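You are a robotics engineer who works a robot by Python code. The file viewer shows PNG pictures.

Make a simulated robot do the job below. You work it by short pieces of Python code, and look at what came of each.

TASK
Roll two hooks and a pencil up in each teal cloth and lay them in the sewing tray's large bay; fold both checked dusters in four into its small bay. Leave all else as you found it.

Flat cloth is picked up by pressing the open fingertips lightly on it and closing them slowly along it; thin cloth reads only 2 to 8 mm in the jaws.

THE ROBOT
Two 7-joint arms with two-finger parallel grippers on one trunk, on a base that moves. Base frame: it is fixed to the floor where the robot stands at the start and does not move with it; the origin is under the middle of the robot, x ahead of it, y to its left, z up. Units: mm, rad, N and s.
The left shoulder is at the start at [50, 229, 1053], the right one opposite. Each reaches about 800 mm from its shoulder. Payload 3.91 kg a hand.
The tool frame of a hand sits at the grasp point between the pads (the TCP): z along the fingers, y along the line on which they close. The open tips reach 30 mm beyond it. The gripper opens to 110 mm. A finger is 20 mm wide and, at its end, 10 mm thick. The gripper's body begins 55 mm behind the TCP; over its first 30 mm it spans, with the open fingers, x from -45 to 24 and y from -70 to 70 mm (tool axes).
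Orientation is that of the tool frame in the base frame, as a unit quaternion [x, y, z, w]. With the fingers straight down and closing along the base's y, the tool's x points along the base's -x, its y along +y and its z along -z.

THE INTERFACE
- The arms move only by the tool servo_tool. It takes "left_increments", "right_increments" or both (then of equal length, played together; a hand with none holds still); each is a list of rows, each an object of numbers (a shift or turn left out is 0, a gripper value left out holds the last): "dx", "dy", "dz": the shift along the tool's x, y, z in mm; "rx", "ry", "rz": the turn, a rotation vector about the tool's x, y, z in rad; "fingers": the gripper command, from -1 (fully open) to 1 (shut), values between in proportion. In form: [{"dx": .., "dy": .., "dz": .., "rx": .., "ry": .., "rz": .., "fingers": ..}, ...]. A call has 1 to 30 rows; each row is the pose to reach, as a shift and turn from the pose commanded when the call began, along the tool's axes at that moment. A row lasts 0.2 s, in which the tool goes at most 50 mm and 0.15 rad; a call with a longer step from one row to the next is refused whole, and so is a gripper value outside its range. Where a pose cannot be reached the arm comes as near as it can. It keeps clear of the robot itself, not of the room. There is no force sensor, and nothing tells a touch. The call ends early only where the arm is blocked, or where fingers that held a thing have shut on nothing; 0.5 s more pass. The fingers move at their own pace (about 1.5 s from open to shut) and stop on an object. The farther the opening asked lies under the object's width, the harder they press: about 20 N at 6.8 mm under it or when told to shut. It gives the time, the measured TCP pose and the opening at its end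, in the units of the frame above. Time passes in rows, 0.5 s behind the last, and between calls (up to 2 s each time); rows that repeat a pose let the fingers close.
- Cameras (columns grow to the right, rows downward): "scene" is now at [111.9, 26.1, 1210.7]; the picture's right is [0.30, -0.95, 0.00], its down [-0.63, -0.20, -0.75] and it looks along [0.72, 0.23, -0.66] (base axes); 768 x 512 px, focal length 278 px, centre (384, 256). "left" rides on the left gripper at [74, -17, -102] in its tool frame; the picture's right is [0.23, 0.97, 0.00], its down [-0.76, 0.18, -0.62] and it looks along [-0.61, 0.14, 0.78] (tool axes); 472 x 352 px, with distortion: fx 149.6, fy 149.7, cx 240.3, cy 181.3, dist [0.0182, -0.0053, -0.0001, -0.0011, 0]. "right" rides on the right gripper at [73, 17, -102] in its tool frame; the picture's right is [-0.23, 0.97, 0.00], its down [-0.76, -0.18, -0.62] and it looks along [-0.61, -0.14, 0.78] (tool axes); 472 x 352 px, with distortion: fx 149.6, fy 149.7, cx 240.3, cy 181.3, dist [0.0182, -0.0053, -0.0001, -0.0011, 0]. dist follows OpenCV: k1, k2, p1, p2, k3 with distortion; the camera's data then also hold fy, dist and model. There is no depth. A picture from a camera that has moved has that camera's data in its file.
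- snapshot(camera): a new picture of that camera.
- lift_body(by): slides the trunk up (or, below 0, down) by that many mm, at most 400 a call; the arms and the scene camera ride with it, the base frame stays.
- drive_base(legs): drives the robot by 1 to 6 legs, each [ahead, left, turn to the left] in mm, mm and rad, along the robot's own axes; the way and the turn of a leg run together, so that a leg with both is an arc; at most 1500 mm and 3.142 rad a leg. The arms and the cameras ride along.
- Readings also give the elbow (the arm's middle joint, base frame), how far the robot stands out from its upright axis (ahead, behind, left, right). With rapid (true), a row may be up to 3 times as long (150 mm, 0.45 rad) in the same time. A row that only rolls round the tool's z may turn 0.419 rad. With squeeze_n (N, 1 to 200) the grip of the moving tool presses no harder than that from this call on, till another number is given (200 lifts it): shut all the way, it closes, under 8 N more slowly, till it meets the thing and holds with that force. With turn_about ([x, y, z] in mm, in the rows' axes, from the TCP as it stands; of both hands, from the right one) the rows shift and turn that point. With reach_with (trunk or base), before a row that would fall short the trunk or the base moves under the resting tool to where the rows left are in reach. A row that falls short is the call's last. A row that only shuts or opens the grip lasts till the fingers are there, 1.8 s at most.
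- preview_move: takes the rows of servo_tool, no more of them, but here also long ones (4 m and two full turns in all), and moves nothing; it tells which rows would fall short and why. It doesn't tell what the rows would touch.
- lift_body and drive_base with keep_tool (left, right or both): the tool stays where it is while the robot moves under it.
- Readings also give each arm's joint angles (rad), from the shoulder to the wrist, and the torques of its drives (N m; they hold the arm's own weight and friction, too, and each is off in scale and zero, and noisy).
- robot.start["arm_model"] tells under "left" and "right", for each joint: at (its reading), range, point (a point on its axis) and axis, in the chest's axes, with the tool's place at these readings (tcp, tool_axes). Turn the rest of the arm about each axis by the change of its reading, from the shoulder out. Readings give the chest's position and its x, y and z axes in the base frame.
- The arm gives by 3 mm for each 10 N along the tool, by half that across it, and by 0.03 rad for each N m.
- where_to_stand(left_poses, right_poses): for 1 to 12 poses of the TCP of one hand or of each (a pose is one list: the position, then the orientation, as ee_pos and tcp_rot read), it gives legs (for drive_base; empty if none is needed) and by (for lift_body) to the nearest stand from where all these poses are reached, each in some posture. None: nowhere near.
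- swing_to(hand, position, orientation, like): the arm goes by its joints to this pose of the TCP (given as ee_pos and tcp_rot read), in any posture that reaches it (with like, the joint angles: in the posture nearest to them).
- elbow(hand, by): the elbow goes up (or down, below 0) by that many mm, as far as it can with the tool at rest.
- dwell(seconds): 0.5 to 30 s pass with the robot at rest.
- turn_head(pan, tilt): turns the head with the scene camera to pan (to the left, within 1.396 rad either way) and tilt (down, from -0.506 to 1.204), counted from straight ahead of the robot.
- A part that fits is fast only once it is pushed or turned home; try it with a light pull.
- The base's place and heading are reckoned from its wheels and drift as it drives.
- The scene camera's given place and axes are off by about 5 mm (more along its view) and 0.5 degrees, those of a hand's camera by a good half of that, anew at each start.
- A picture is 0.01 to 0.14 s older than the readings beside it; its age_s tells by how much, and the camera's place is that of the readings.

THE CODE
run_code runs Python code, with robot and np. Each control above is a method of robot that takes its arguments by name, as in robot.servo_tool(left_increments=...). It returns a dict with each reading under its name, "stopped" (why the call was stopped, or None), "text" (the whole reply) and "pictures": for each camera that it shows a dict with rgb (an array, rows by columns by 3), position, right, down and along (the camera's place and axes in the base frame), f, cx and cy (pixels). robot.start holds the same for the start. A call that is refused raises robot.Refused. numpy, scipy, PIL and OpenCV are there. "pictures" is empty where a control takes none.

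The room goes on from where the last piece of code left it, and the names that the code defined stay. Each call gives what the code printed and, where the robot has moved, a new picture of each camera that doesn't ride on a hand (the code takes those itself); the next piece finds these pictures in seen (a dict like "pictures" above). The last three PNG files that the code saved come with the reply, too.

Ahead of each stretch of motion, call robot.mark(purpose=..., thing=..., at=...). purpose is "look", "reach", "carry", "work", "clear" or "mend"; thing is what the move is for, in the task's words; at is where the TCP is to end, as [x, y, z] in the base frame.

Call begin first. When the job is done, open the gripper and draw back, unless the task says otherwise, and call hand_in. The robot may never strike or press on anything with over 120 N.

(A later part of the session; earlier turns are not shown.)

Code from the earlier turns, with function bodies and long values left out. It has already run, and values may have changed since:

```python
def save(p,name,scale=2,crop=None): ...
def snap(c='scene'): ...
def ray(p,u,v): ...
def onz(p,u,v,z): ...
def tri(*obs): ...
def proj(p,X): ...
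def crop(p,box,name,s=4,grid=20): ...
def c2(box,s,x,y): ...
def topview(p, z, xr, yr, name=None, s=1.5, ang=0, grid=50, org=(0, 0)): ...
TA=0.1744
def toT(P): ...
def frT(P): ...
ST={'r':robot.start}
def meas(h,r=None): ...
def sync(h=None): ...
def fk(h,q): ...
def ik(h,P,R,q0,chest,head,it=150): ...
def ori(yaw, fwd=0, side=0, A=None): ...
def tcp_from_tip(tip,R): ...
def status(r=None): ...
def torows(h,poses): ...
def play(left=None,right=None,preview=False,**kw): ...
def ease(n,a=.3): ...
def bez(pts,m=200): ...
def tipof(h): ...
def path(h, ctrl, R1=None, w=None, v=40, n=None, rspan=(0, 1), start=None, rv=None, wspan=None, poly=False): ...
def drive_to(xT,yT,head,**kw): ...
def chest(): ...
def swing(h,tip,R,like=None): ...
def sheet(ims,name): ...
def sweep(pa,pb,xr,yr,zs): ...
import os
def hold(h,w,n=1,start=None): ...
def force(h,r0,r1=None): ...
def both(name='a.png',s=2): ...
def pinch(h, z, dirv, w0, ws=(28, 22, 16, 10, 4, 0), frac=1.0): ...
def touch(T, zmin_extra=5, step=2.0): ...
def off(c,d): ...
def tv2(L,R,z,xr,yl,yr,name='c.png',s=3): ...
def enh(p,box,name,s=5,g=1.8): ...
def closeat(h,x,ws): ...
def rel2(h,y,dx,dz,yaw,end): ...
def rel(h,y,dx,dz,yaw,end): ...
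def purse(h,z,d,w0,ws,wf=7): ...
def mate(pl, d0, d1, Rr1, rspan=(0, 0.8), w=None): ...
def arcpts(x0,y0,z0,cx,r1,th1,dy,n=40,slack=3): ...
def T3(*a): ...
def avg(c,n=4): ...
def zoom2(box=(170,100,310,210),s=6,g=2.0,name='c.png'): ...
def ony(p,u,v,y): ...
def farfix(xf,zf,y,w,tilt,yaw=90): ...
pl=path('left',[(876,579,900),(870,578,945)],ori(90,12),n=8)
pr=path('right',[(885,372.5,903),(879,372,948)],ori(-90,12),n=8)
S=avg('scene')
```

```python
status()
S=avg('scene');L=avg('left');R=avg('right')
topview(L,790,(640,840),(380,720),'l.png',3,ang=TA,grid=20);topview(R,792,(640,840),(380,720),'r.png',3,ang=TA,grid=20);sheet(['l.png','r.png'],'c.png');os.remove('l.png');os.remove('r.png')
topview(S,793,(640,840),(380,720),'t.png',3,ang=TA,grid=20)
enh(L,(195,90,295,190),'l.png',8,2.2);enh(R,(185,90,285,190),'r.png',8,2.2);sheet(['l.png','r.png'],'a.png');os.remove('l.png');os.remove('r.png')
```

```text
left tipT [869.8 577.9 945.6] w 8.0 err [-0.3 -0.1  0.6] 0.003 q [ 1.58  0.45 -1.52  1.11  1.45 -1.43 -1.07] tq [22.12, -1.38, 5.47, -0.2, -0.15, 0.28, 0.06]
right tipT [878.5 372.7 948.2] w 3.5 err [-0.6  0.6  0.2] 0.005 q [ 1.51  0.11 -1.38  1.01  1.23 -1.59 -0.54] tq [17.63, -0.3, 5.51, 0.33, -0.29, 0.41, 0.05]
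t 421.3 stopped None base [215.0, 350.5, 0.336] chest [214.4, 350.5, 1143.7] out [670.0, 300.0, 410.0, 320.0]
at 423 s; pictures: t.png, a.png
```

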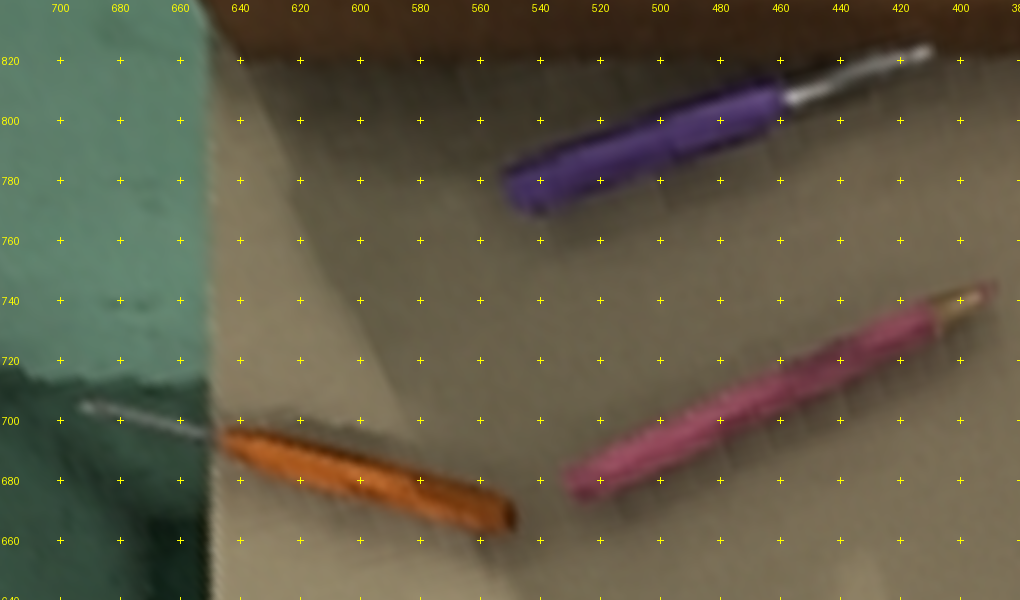

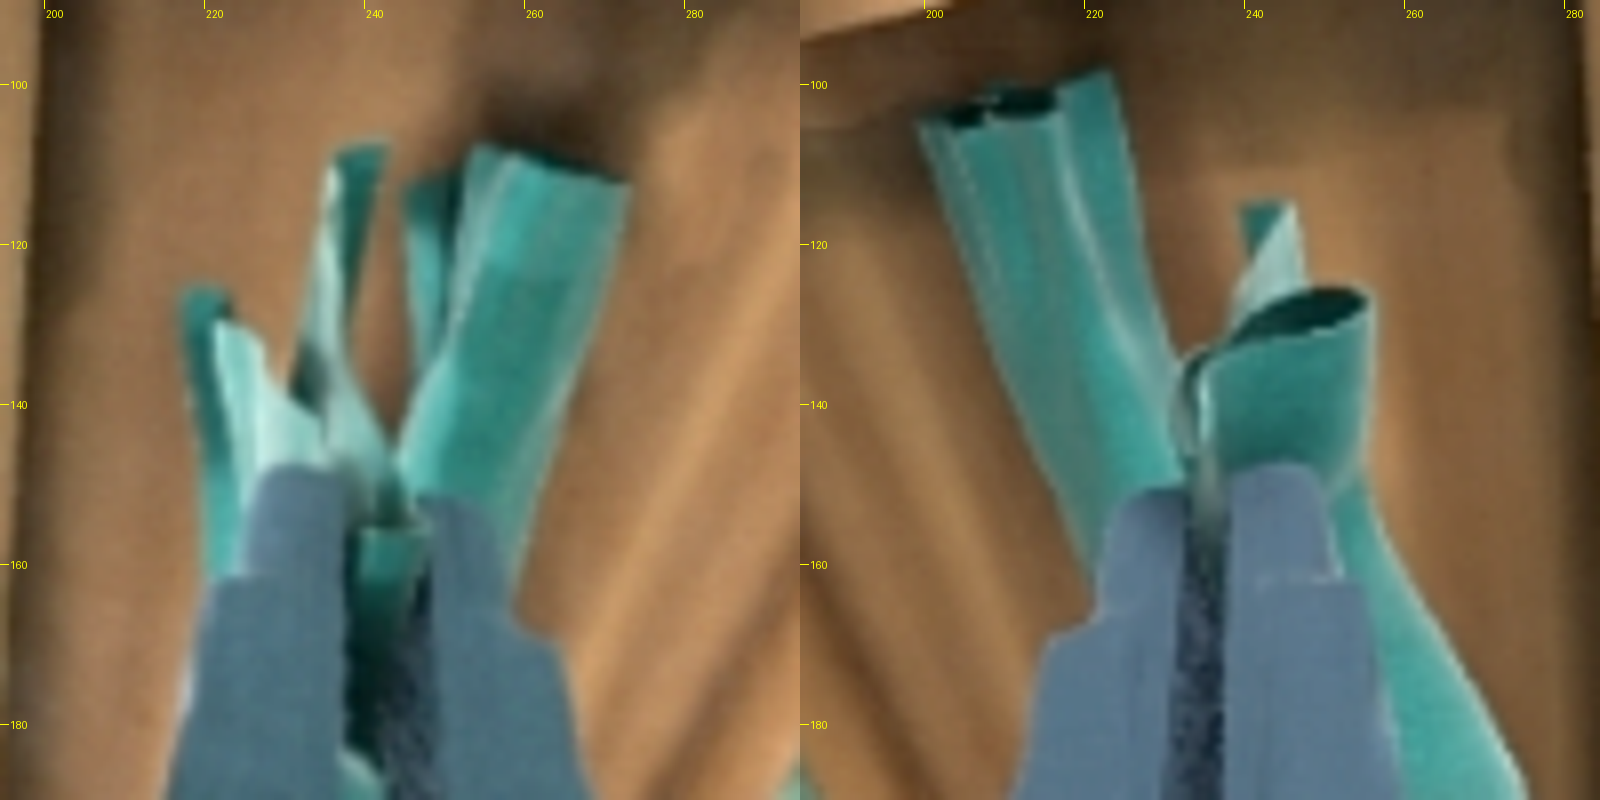

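```python
def chk(h,tip,R,q0=None):
    q0=q0 if q0 is not None else ST['r'][h+'_joint angles']
    q,e,er,el=ik(h,tcp_from_tip(frT(tip),R),R,q0,*chest(),it=300);print(h,tip,'q',q.round(2),'err',round(e,1),round(er,3),'elbow',toT(el).round());return q
for tip in [(520,140,780),(500,140,780),(750,140,780),(620,140,1060)]: chk('right',tip,ori(-90),[1.1,0.11,-1.67,1.95,1.08,-1.6,0.44])
for tip in [(520,345,780),(500,345,780),(750,345,780),(790,345,790),(620,345,1060)]: chk('left',tip,ori(90),[1.34,0.74,-1.68,1.56,1.45,-1.36,-0.89])
pl=path('left',[(780,520,950),(600,360,940),(560,345,860),(520,345,790)],ori(90,0),n=20);pr=path('right',[(788,315,952),(605,155,942),(565,140,862),(525,140,792)],ori(-90,0),n=20)
play(left=pl,right=pr,preview=True)
```

```text
right (520, 140, 780) q [ 1.13  1.1  -1.85  2.48  0.89 -1.37  0.12] err 17.2 0.047 elbow [ 539. -152. 1071.]
right (500, 140, 780) q [ 1.11  1.1  -1.9   2.48  0.83 -1.39  0.18] err 36.5 0.1 elbow [ 538. -152. 1068.]
right (750, 140, 780) q [ 1.24  0.89 -1.59  1.76  1.31 -1.34 -0.51] err 0.0 0.0 elbow [ 591. -104. 1075.]
right (620, 140, 1060) q [ 1.58  1.   -1.04  2.25  1.93 -1.98 -0.09] err 0.0 0.0 elbow [ 577. -130. 1155.]
left (520, 345, 780) q [ 1.2   0.24 -1.78  2.1   1.11 -1.5   0.18] err 0.0 0.0 elbow [ 555.  642. 1029.]
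left (500, 345, 780) q [ 1.18  0.24 -1.8   2.15  1.08 -1.53  0.24] err 0.0 0.0 elbow [ 553.  640. 1023.]
left (750, 345, 780) q [ 1.31  0.05 -1.68  1.2   1.37 -1.37 -0.54] err 0.0 0.0 elbow [ 581.  586. 1063.]
left (790, 345, 790) q [ 1.34 -0.04 -1.65  0.97  1.42 -1.38 -0.7 ] err 0.0 0.0 elbow [ 586.  557. 1070.]
left (620, 345, 1060) q [ 1.8   0.21 -1.37  1.79  1.85 -1.76 -0.1 ] err 0.0 0.0 elbow [ 571.  635. 1218.]
right hand would fall short: row 16, 17, 18, 19, 20 (row 16: joint 4 at its end (1 is at the shoulder); short by 28.0 mm and 0.0 rad; the last pose is in reach with the trunk moved by 50.0 mm; with reach_with the robot looks for a place from which the rows are in reach)
at 423 s; pictures: scene
```

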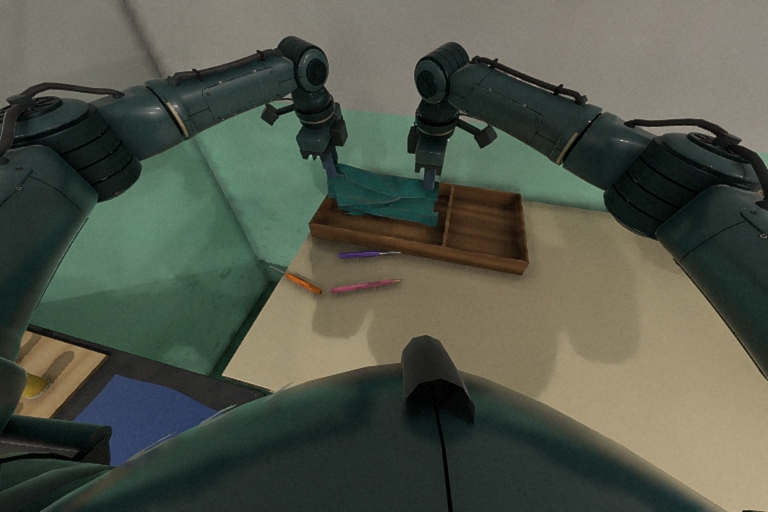

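```python
def chk2(h,tip,R,q0,b,hd,z=1143):
    c=frT([b[0],b[1],z]);q,e,er,el=ik(h,tcp_from_tip(frT(tip),R),R,q0,np.array(c),hd+TA,it=300);return q.round(2),round(e,1)
qr=[1.1,0.5,-1.67,1.95,1.08,-1.5,0.2];ql=[1.34,0.5,-1.68,1.56,1.45,-1.36,-0.6]
for b,hd in [((250,305),0.0),((245,320),0.03)]:
    print(b,hd)
    for tip,Rr in [((505,140,780),ori(-90)),((750,140,780),ori(-90)),((790,140,790),ori(-90,-10)),((690,125,780),ori(180)),((690,125,780),ori(0)),((870,368,795),ori(0,20)),((870,368,795),ori(180,20)),((870,368,880),ori(0,15))]: print(' R',tip,*chk2('right',tip,Rr,qr,b,hd))
    for tip,Rr in [((505,345,780),ori(90)),((790,345,790),ori(90,-10)),((690,360,780),ori(0)),((690,360,780),ori(180)),((862,590,795),ori(0,20)),((862,590,795),ori(180,20)),((792,500,785),ori(106)),((680,598,785),ori(75))]: print(' L',tip,*chk2('left',tip,Rr,ql,b,hd))
```

```text
(250, 305) 0.0
 R (505, 140, 780) [ 1.13  0.9  -1.75  2.4   0.99 -1.44 -0.01] 0.0
 R (750, 140, 780) [ 1.26  0.59 -1.57  1.49  1.33 -1.38 -0.66] 0.0
 R (790, 140, 790) [ 1.3   0.39 -1.53  1.04  1.49 -1.53 -0.92] 0.0
 R (690, 125, 780) [ 1.08  0.74 -1.39  1.77  1.19 -1.49  1.01] 0.0
 R (690, 125, 780) [ 1.38  0.73 -1.78  1.77  1.36 -1.27 -2.06] 0.0
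 R (870, 368, 795) [ 1.35 -0.21 -1.74  0.64  1.24 -1.11 -2.17] 0.0
 R (870, 368, 795) [ 1.22 -0.21 -1.37  0.64  0.88 -1.23  0.9 ] 0.0
 R (870, 368, 880) [ 1.49 -0.21 -1.62  0.63  1.35 -1.32 -2.27] 0.0
 L (505, 345, 780) [ 1.24  0.39 -1.82  2.2   1.1  -1.46  0.3 ] 0.0
 L (790, 345, 790) [ 1.35  0.06 -1.64  0.8   1.58 -1.49 -0.83] 0.0
 L (690, 360, 780) [ 1.38  0.38 -1.78  1.62  1.38 -1.3  -1.86] 0.0
 L (690, 360, 780) [ 1.26  0.39 -1.62  1.62  1.27 -1.41  1.25] 0.0
 L (862, 590, 795) [ 1.42  0.74 -1.79  1.3   1.31 -0.95 -2.45] 0.0
 L (862, 590, 795) [ 1.27  0.75 -1.55  1.3   1.19 -1.05  0.65] 0.0
 L (792, 500, 785) [ 1.35  0.56 -1.66  1.29  1.44 -1.32 -0.54] 0.0
 L (680, 598, 785) [ 1.35  1.04 -1.73  1.81  1.37 -1.26 -1.02] 0.0
(245, 320) 0.03
 R (505, 140, 780) [ 1.13  1.   -1.75  2.42  0.99 -1.4  -0.05] 0.0
 R (750, 140, 780) [ 1.26  0.67 -1.57  1.5   1.34 -1.37 -0.68] 0.0
 R (790, 140, 790) [ 1.3   0.47 -1.53  1.07  1.5  -1.52 -0.94] 0.0
 R (690, 125, 780) [ 1.08  0.81 -1.38  1.78  1.2  -1.47  0.99] 0.0
 R (690, 125, 780) [ 1.38  0.81 -1.79  1.78  1.36 -1.26 -2.09] 0.0
 R (870, 368, 795) [ 1.37 -0.1  -1.75  0.75  1.24 -1.11 -2.13] 0.0
 R (870, 368, 795) [ 1.21 -0.1  -1.37  0.75  0.88 -1.25  0.93] 0.0
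 R (870, 368, 880) [ 1.5  -0.1  -1.62  0.74  1.35 -1.32 -2.23] 0.0
 L (505, 345, 780) [ 1.24  0.31 -1.81  2.13  1.12 -1.46  0.28] 0.0
 L (790, 345, 790) [ 1.34 -0.08 -1.63  0.61  1.58 -1.49 -0.9 ] 0.0
 L (690, 360, 780) [ 1.38  0.29 -1.77  1.53  1.39 -1.31 -1.88] 0.0
 L (690, 360, 780) [ 1.26  0.3  -1.62  1.53  1.28 -1.42  1.23] 0.0
 L (862, 590, 795) [ 1.41  0.65 -1.78  1.24  1.32 -0.96 -2.46] 0.0
 L (862, 590, 795) [ 1.28  0.66 -1.55  1.24  1.19 -1.06  0.65] 0.0
 L (792, 500, 785) [ 1.35  0.47 -1.65  1.21  1.45 -1.33 -0.56] 0.0
 L (680, 598, 785) [ 1.35  0.94 -1.73  1.77  1.37 -1.27 -1.  ] 0.0
at 423 s; pictures: none, as the robot has not moved
```

```python
for nm,a in dict(tailL=((S,328,197.5),(L,242.5,107)),flapL=((S,337.5,207.5),(L,217.5,126)),tailR=((S,431.5,214),(R,240,115.5))).items():
    x,e=tri(*a);print(nm,toT(x).round(1),e)
```

```text
tailL [881.4 607.9 872.9] [1.0, 1.0]
flapL [855.9 575.8 867.1] [3.0, 3.0]
tailR [891.9 353.9 867.6] [0.4, 0.4]
at 423 s; pictures: none, as the robot has not moved
```

```python
robot.mark(purpose='mend',thing='second teal cloth, to the free part of the table to be spread again',at=frT([655,335,825]).round().tolist())
r=drive_to(250,305,0.0);status();print(toT(list(ST['r']['robot x, y, heading'][:2])+[0]),ST['r']['robot x, y, heading'][2]-TA)
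S=avg('scene');topview(S,787,(450,1100),(0,700),'t.png',1.6,ang=TA)
```

```text
left tipT [882.9 473.4 945.2] w 7.8 err [0. 0. 0.] 0.0 q [ 1.58  0.45 -1.52  1.11  1.45 -1.43 -1.07] tq [22.1, -0.3, 5.56, 0.39, -0.09, 0.26, 0.07]
right tipT [858.  269.  948.5] w 3.5 err [0. 0. 0.] 0.0 q [ 1.51  0.11 -1.37  1.    1.24 -1.59 -0.55] tq [16.92, -0.43, 5.13, 1.05, -0.3, 0.47, 0.08]
t 424.1 stopped None base [190.0, 344.9, 0.166] chest [192.0, 343.6, 1143.7] out [670.0, 300.0, 410.0, 310.0]
[246.96396359 306.6998707    0.        ] -0.00839999999999999
at 425 s; pictures: scene, t.png
```

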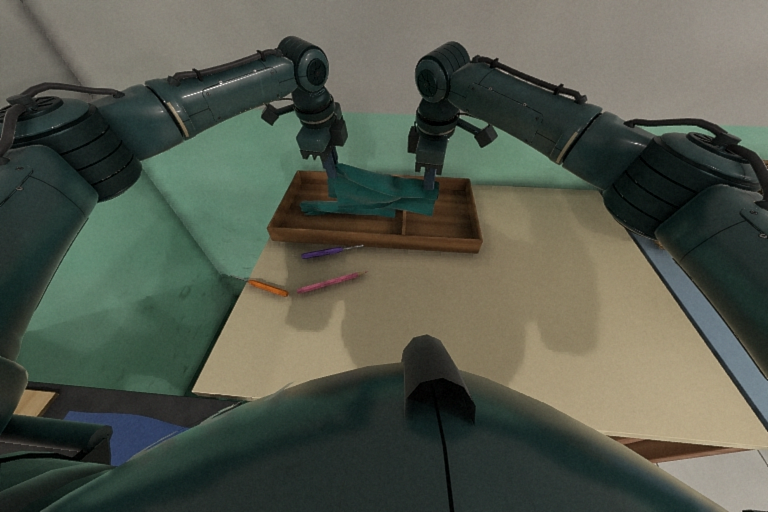

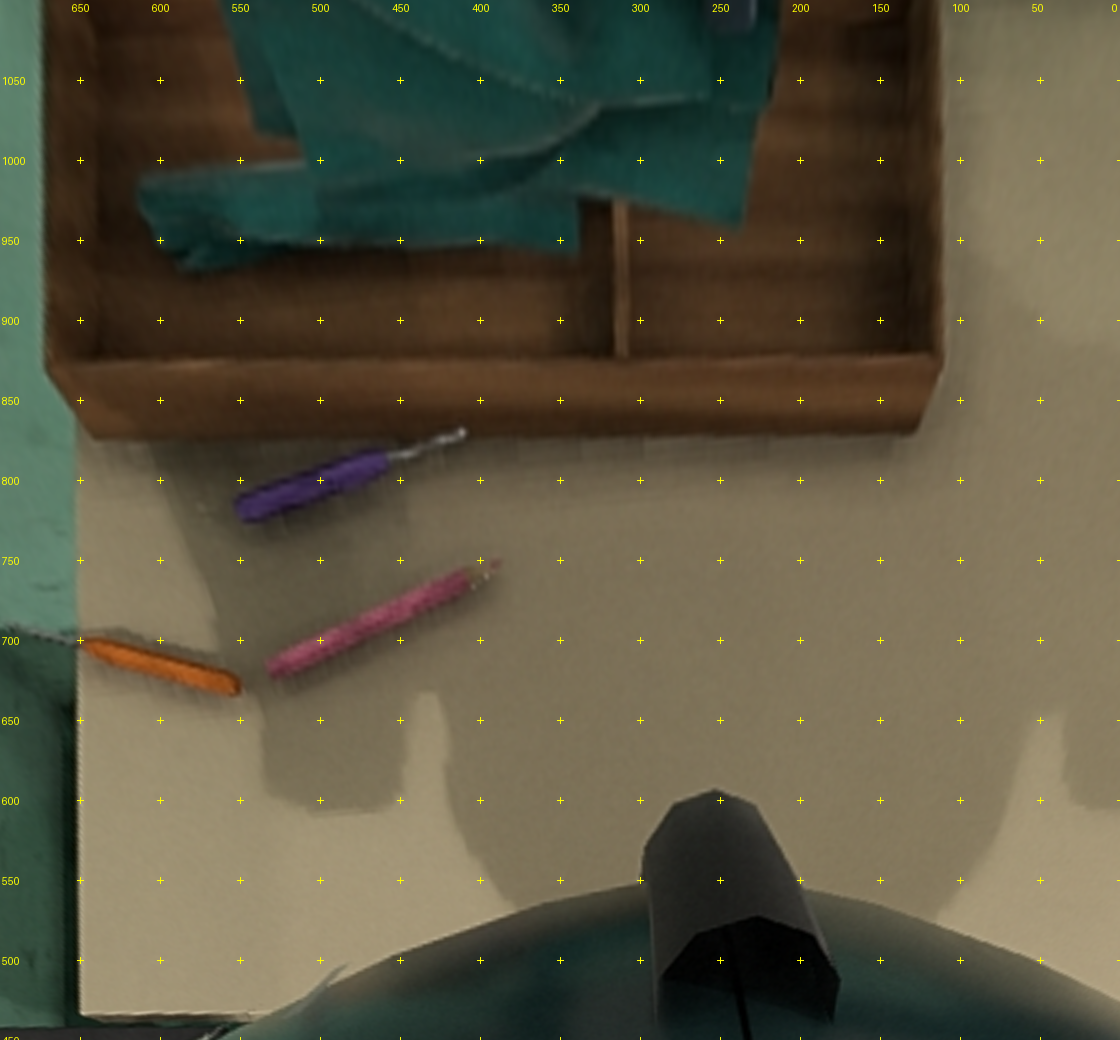

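```python
pl=path('left',[(800,400,950),(690,330,945),(685,330,875)],ori(90,-5),n=14)
d0=tipof('right')-tipof('left');print(d0)
pr=mate(pl,d0,np.array([3,-204,2.]),ori(-90,-5))
pl2=path('left',[(684,330,850),(672,330,825),(650,330,797)],n=7,start=pl[-1]);pr2=path('right',[(687,126,852),(675,126,827),(653,126,799)],n=7,start=pr[-1])
r=play(left=pl+pl2,right=pr+pr2);status()
L,R=both('a.png');tv2(L,R,787,(540,800),(220,420),(50,250),'c.png',3)
```

```text
[ -24.87287442 -204.42572644    3.37359886]
left tipT [650.2 330.  796.8] w 7.8 err [ 0.1  0.2 -0.2] 0.006 q [ 1.32  0.34 -1.68  1.66  1.4  -1.42 -0.22] tq [17.53, -1.52, 6.21, 2.08, -0.05, 0.02, 0.13]
right tipT [652.4 126.6 799. ] w 3.5 err [-0.7  0.7  0. ] 0.005 q [ 1.12  0.77 -1.41  1.86  1.29 -1.55 -0.51] tq [11.76, 1.17, 6.14, 1.99, 0.0, 0.26, 0.07]
t 430.0 stopped None base [189.9, 344.9, 0.166] chest [192.0, 343.8, 1144.1] out [470.0, 300.0, 370.0, 500.0]
at 430 s; pictures: scene, a.png, c.png
```

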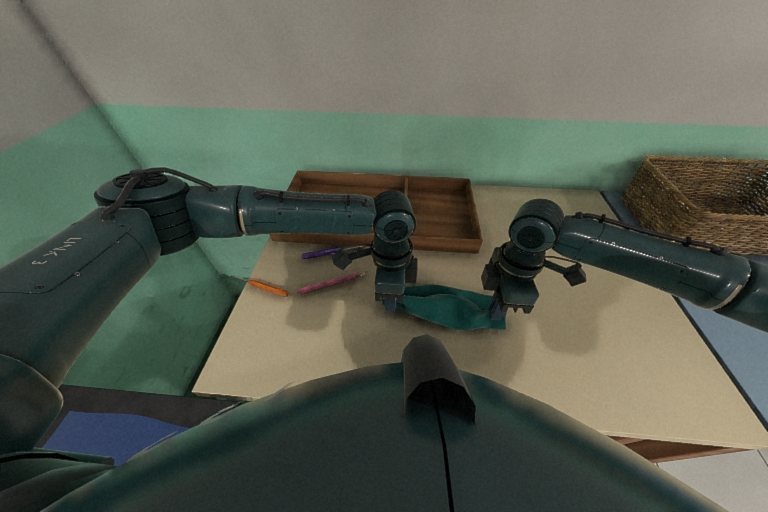

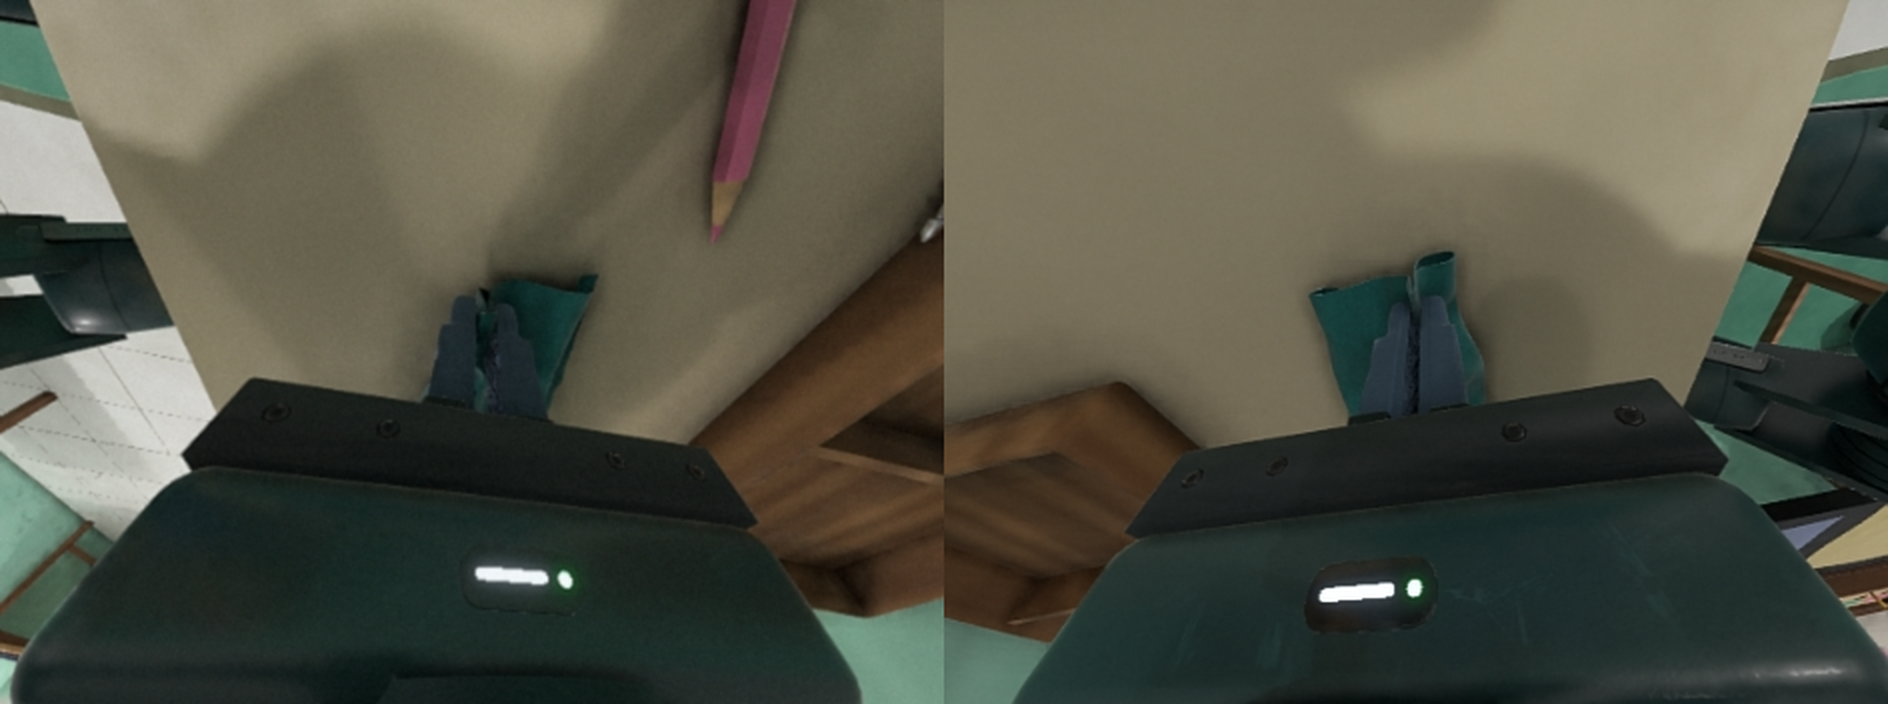

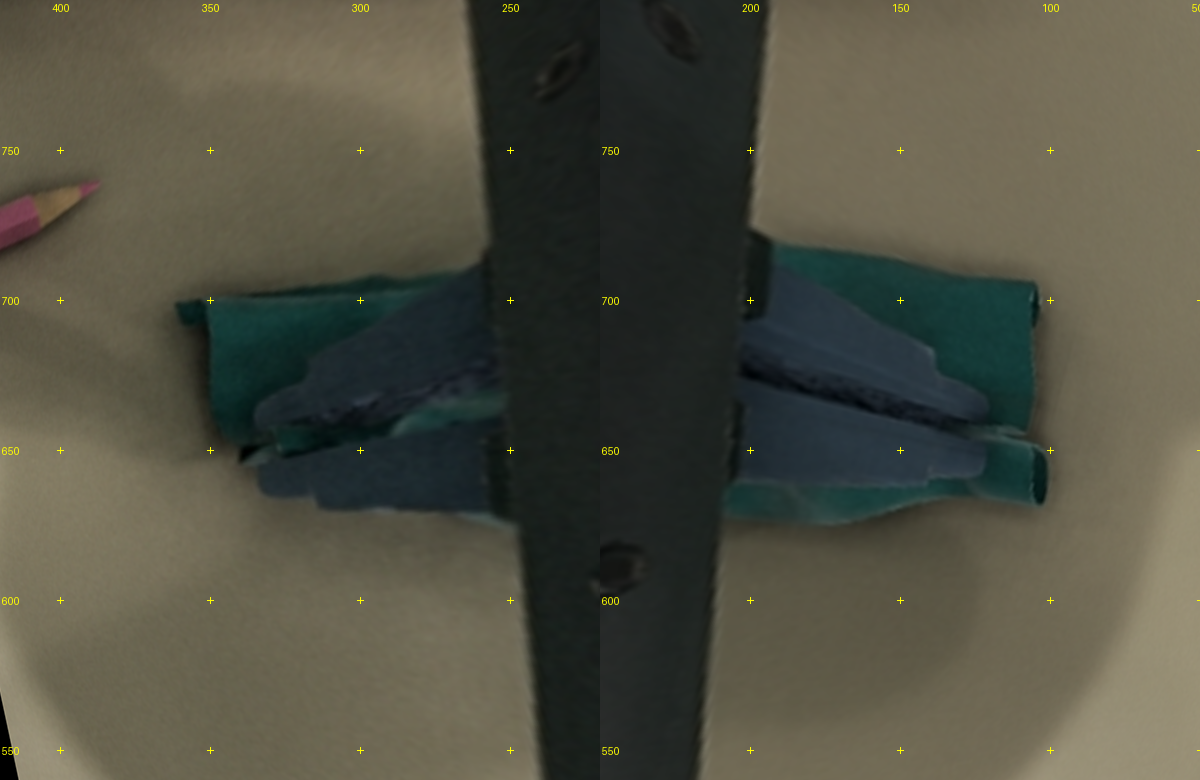

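```python
pl=path('left',[(635,330,812),(605,330,798)],n=5);pr=path('right',[(638,126,814),(608,126,800)],n=5)
r=play(left=pl,right=pr);status()
L,R=both('a.png');tv2(L,R,787,(540,800),(220,420),(50,250),'c.png',3)
S=avg('scene');enh(S,(360,270,530,370),'s.png',8,1.8)
```

```text
left tipT [605.2 330.2 797.5] w 7.8 err [ 0.2  0.1 -0.5] 0.003 q [ 1.31  0.36 -1.69  1.83  1.36 -1.44 -0.07] tq [16.85, -1.47, 6.02, 2.75, 0.21, -0.11, 0.14]
right tipT [607.8 126.2 800.2] w 3.5 err [-0.1  0.1  0.2] 0.007 q [ 1.08  0.84 -1.42  2.03  1.27 -1.55 -0.41] tq [10.06, 0.94, 5.54, 1.9, 0.08, 0.26, 0.06]
t 431.4 stopped None base [189.9, 344.9, 0.166] chest [192.1, 343.9, 1144.1] out [430.0, 300.0, 380.0, 510.0]
at 431 s; pictures: scene, a.png, c.png, s.png
```

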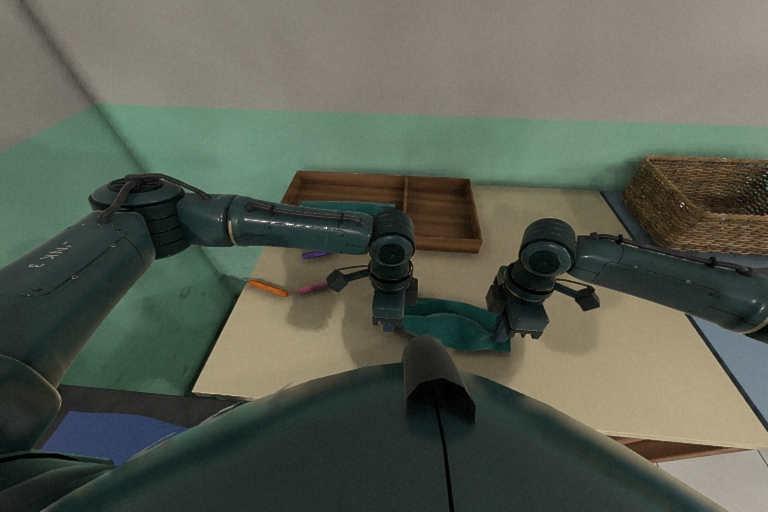

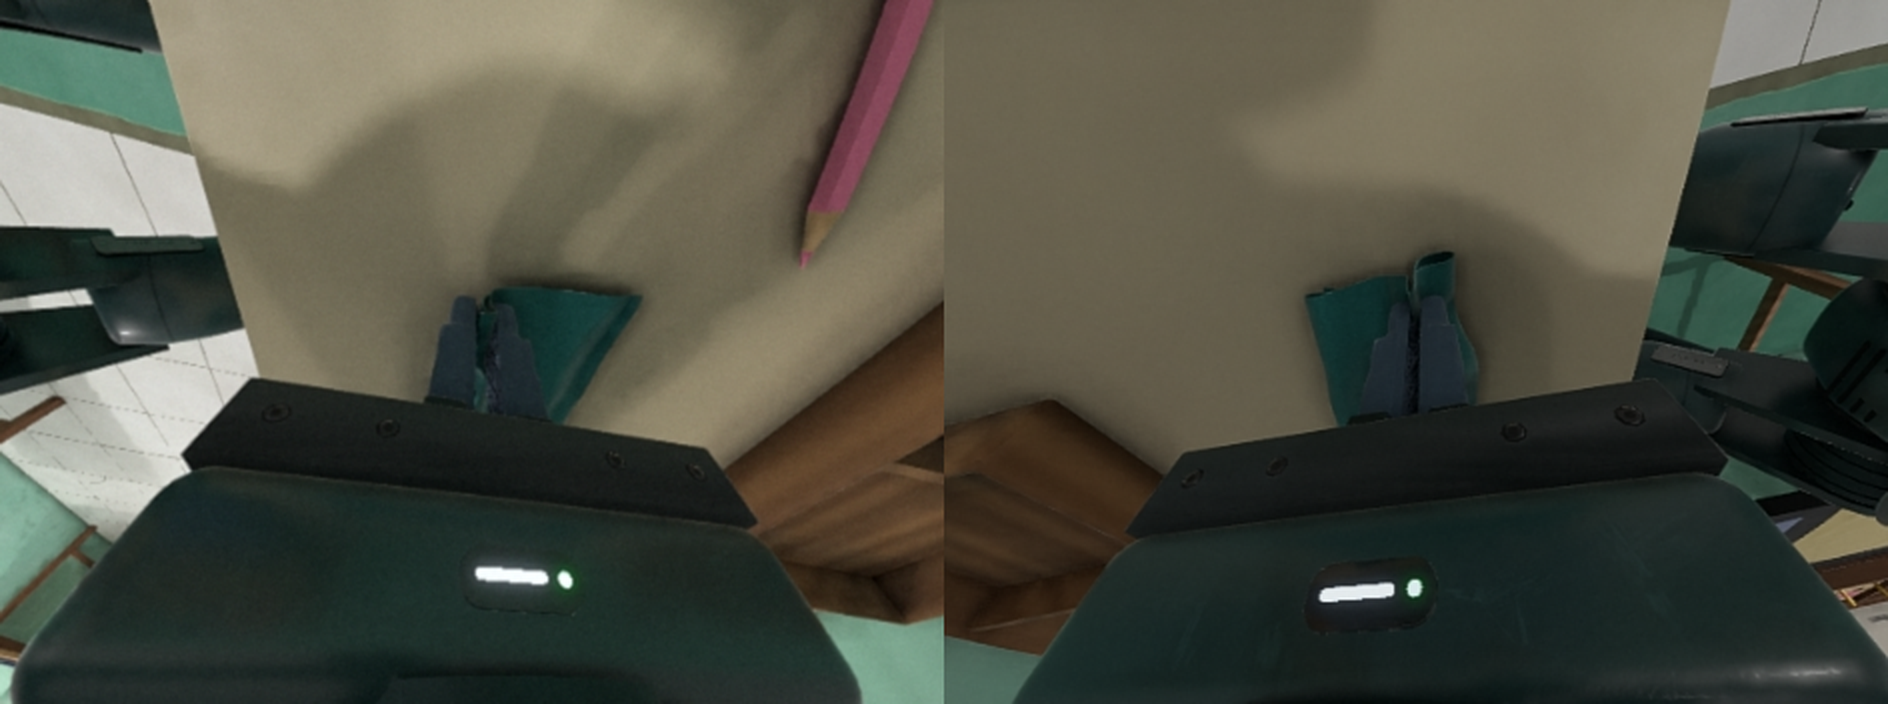

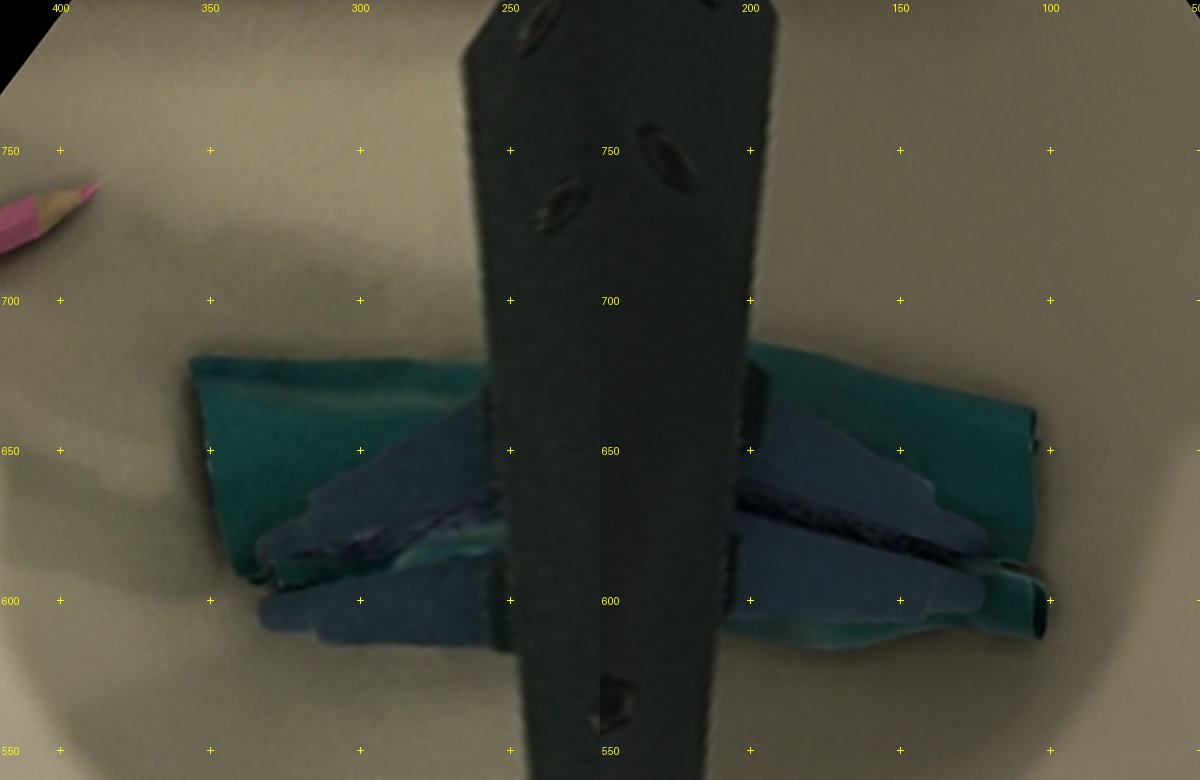

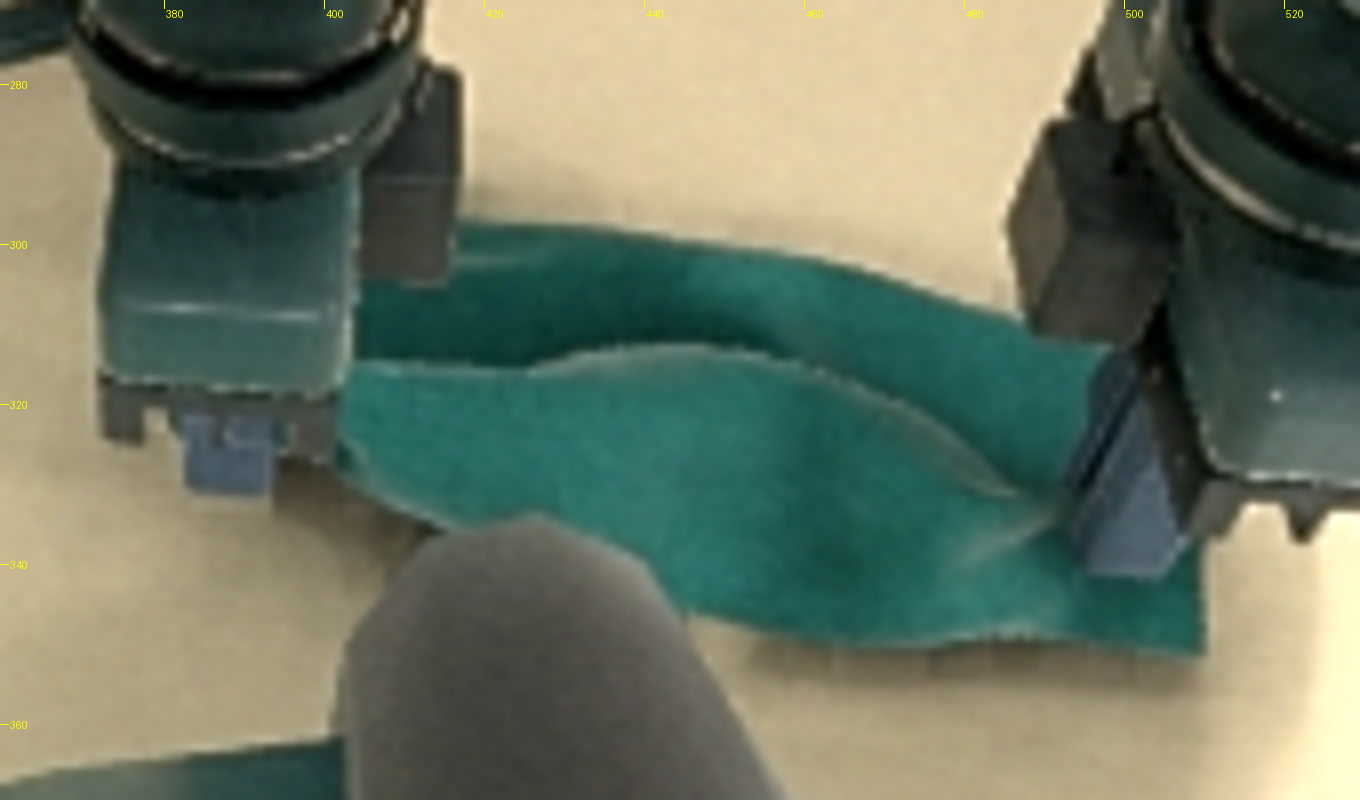

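```python
pl=path('left',[(612,328,835),(600,328,835),(580,329,795)],n=9);pr=path('right',[(625,127,850),(640,127,885),(600,127,850),(580,126,797)],n=9)
print([np.round(toT(p+30*Rr.as_matrix()[:,2])).tolist() for p,Rr,w in pr])
print([round(float(np.linalg.norm(toT(a[0]+30*a[1].as_matrix()[:,2])-toT(b[0]+30*b[1].as_matrix()[:,2]))),1) for a,b in zip(pl,pr)])
```

```text
[[610.0, 126.0, 806.0], [614.0, 126.0, 819.0], [620.0, 127.0, 837.0], [623.0, 127.0, 855.0], [608.0, 127.0, 847.0], [597.0, 127.0, 831.0], [588.0, 126.0, 815.0], [582.0, 126.0, 803.0], [580.0, 126.0, 797.0]]
[203.8, 203.6, 203.6, 204.7, 203.8, 203.1, 202.8, 202.9, 203.0]
at 431 s; pictures: none, as the robot has not moved
```

```python
r=play(left=pl,right=pr);status()
L,R=both('a.png');tv2(L,R,787,(520,760),(220,420),(50,250),'c.png',3)
```

```text
left tipT [580.  328.8 794.2] w 7.8 err [-0.  -0.3 -0.8] 0.003 q [ 1.3   0.36 -1.72  1.91  1.34 -1.43  0.01] tq [15.6, -0.66, 5.95, 2.23, 0.03, 0.09, 0.08]
right tipT [579.7 126.5 797.2] w 3.5 err [-0.2  0.3  0.2] 0.007 q [ 1.06  0.88 -1.45  2.13  1.24 -1.54 -0.34] tq [9.84, 1.6, 5.26, 2.37, 0.06, 0.37, 0.02]
t 433.6 stopped None base [189.9, 344.9, 0.166] chest [192.0, 343.8, 1143.3] out [410.0, 300.0, 380.0, 520.0]
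at 434 s; pictures: scene, a.png, c.png
```

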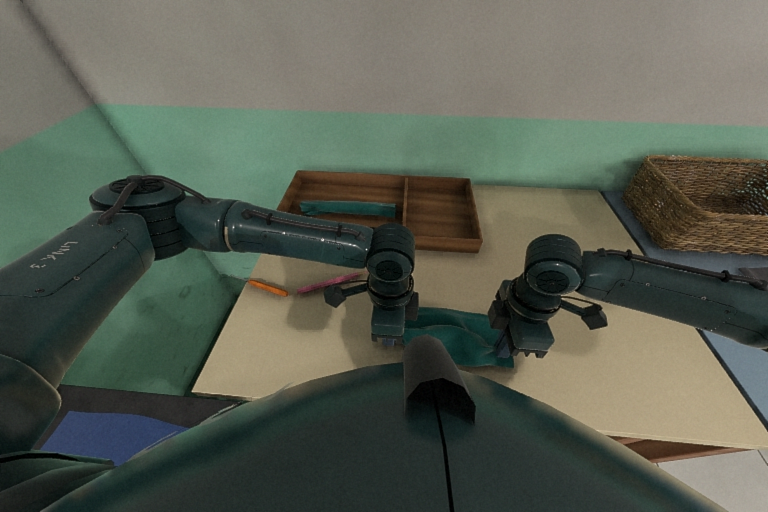

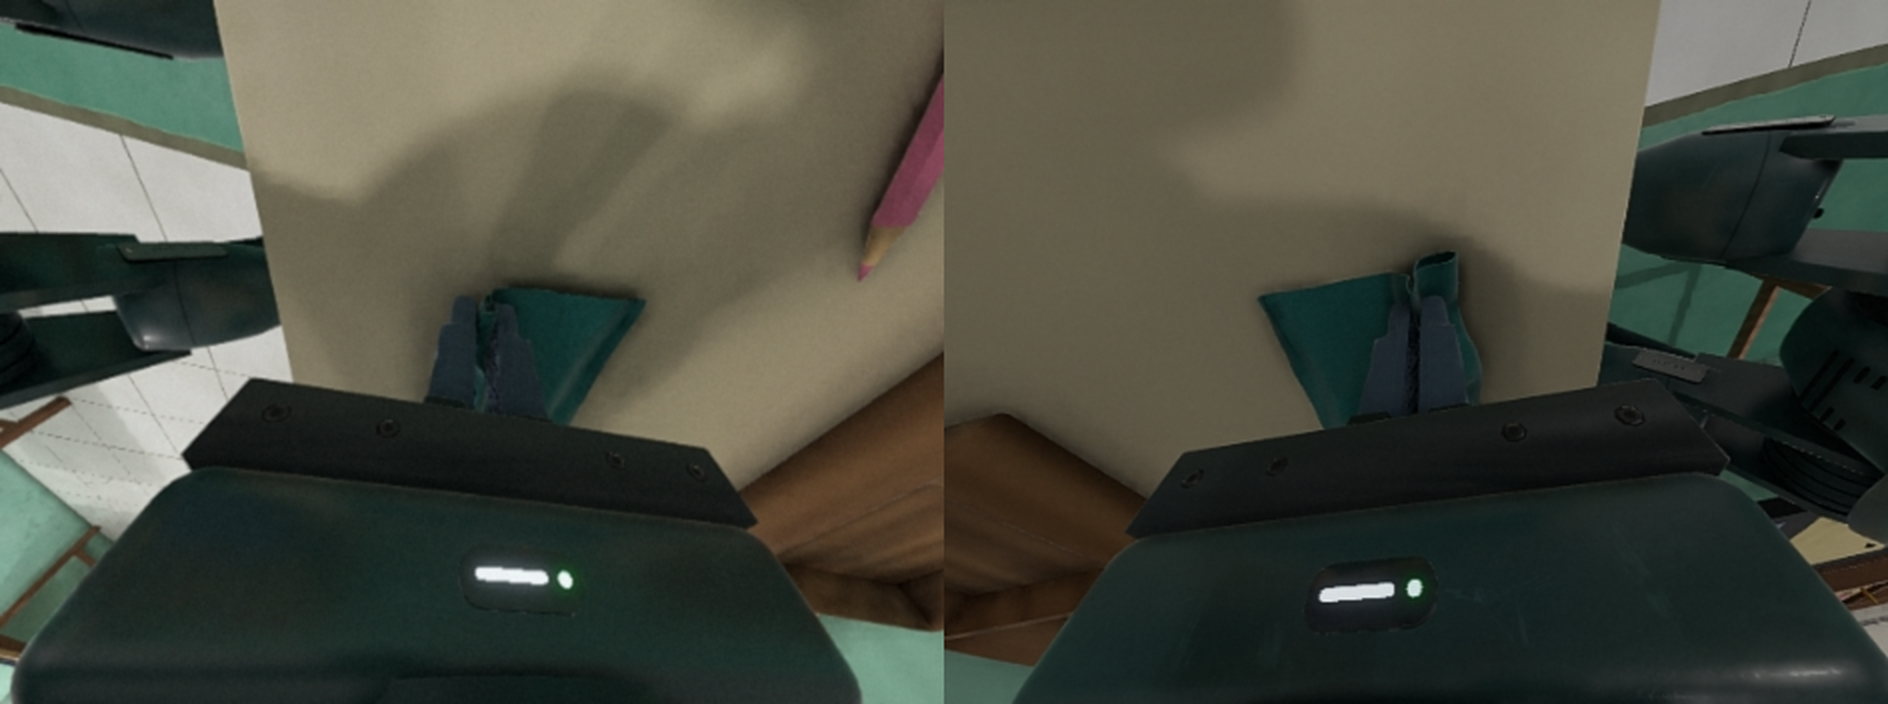

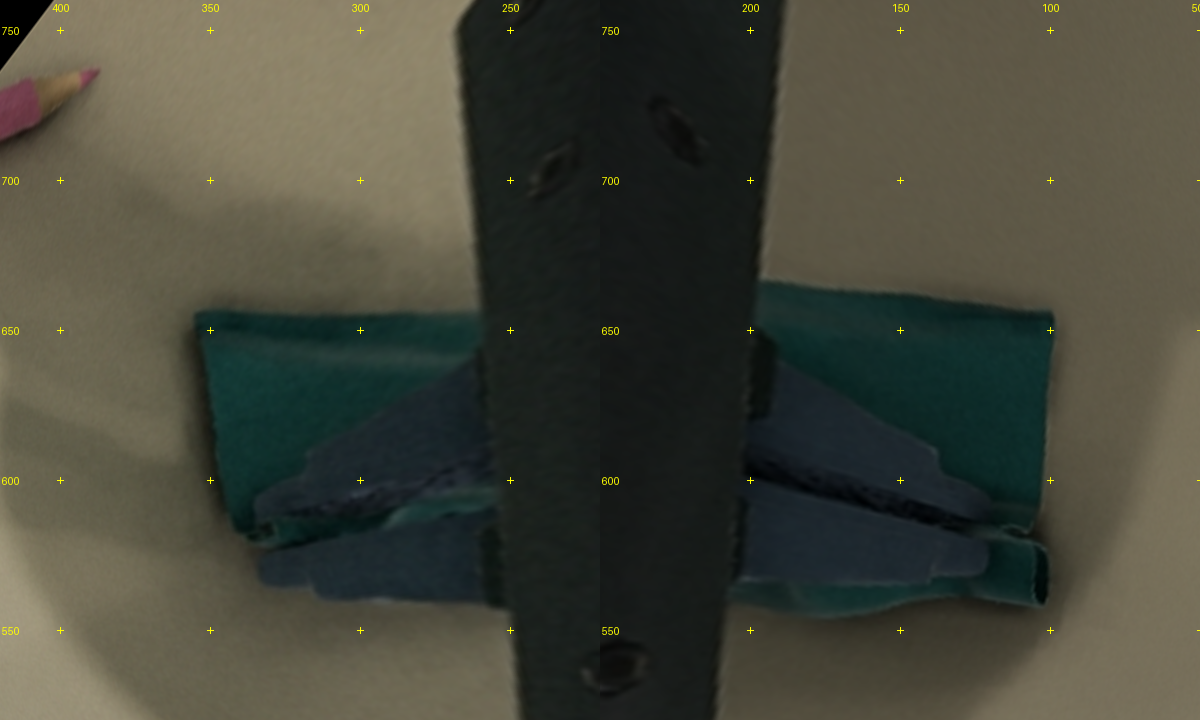

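```python
robot.mark(purpose='mend',thing='free edge of the second teal cloth',at=frT([640,340,808]).round().tolist())
pl=path('left',[(580,329,792)],w=26,n=2)+[];pr=path('right',[(580,126,794)],w=26,n=2)
pl+=hold('left',26,1,pl[-1]);pr+=hold('right',26,1,pr[-1])
pl+=path('left',[(580,329,840),(625,337,850),(652,340,835),(653,340,808)],ori(90,0),w=28,n=8,start=pl[-1]);pr+=path('right',[(580,126,842),(627,123,852),(654,121,837),(655,121,810)],ori(-90,0),w=28,n=8,start=pr[-1])
r=play(left=pl,right=pr,squeeze_n=200);status()
L,R=both('a.png');tv2(L,R,787,(520,760),(220,420),(50,250),'c.png',3)
```

```text
left tipT [653.3 339.9 807.7] w 28.8 err [ 0.2  0.  -0.3] 0.004 q [ 1.34  0.38 -1.68  1.76  1.32 -1.43 -0.16] tq [17.7, -0.49, 6.05, 2.15, -0.12, 0.1, 0.09]
right tipT [654.9 121.6 809.6] w 26.5 err [ 0.1  0.5 -0.4] 0.009 q [ 1.12  0.82 -1.4   1.94  1.24 -1.53 -0.48] tq [11.63, 0.69, 6.14, 2.26, -0.05, 0.29, 0.04]
t 436.3 stopped None base [189.9, 344.9, 0.166] chest [192.0, 343.8, 1143.3] out [460.0, 300.0, 380.0, 510.0]
at 436 s; pictures: scene, a.png, c.png
```

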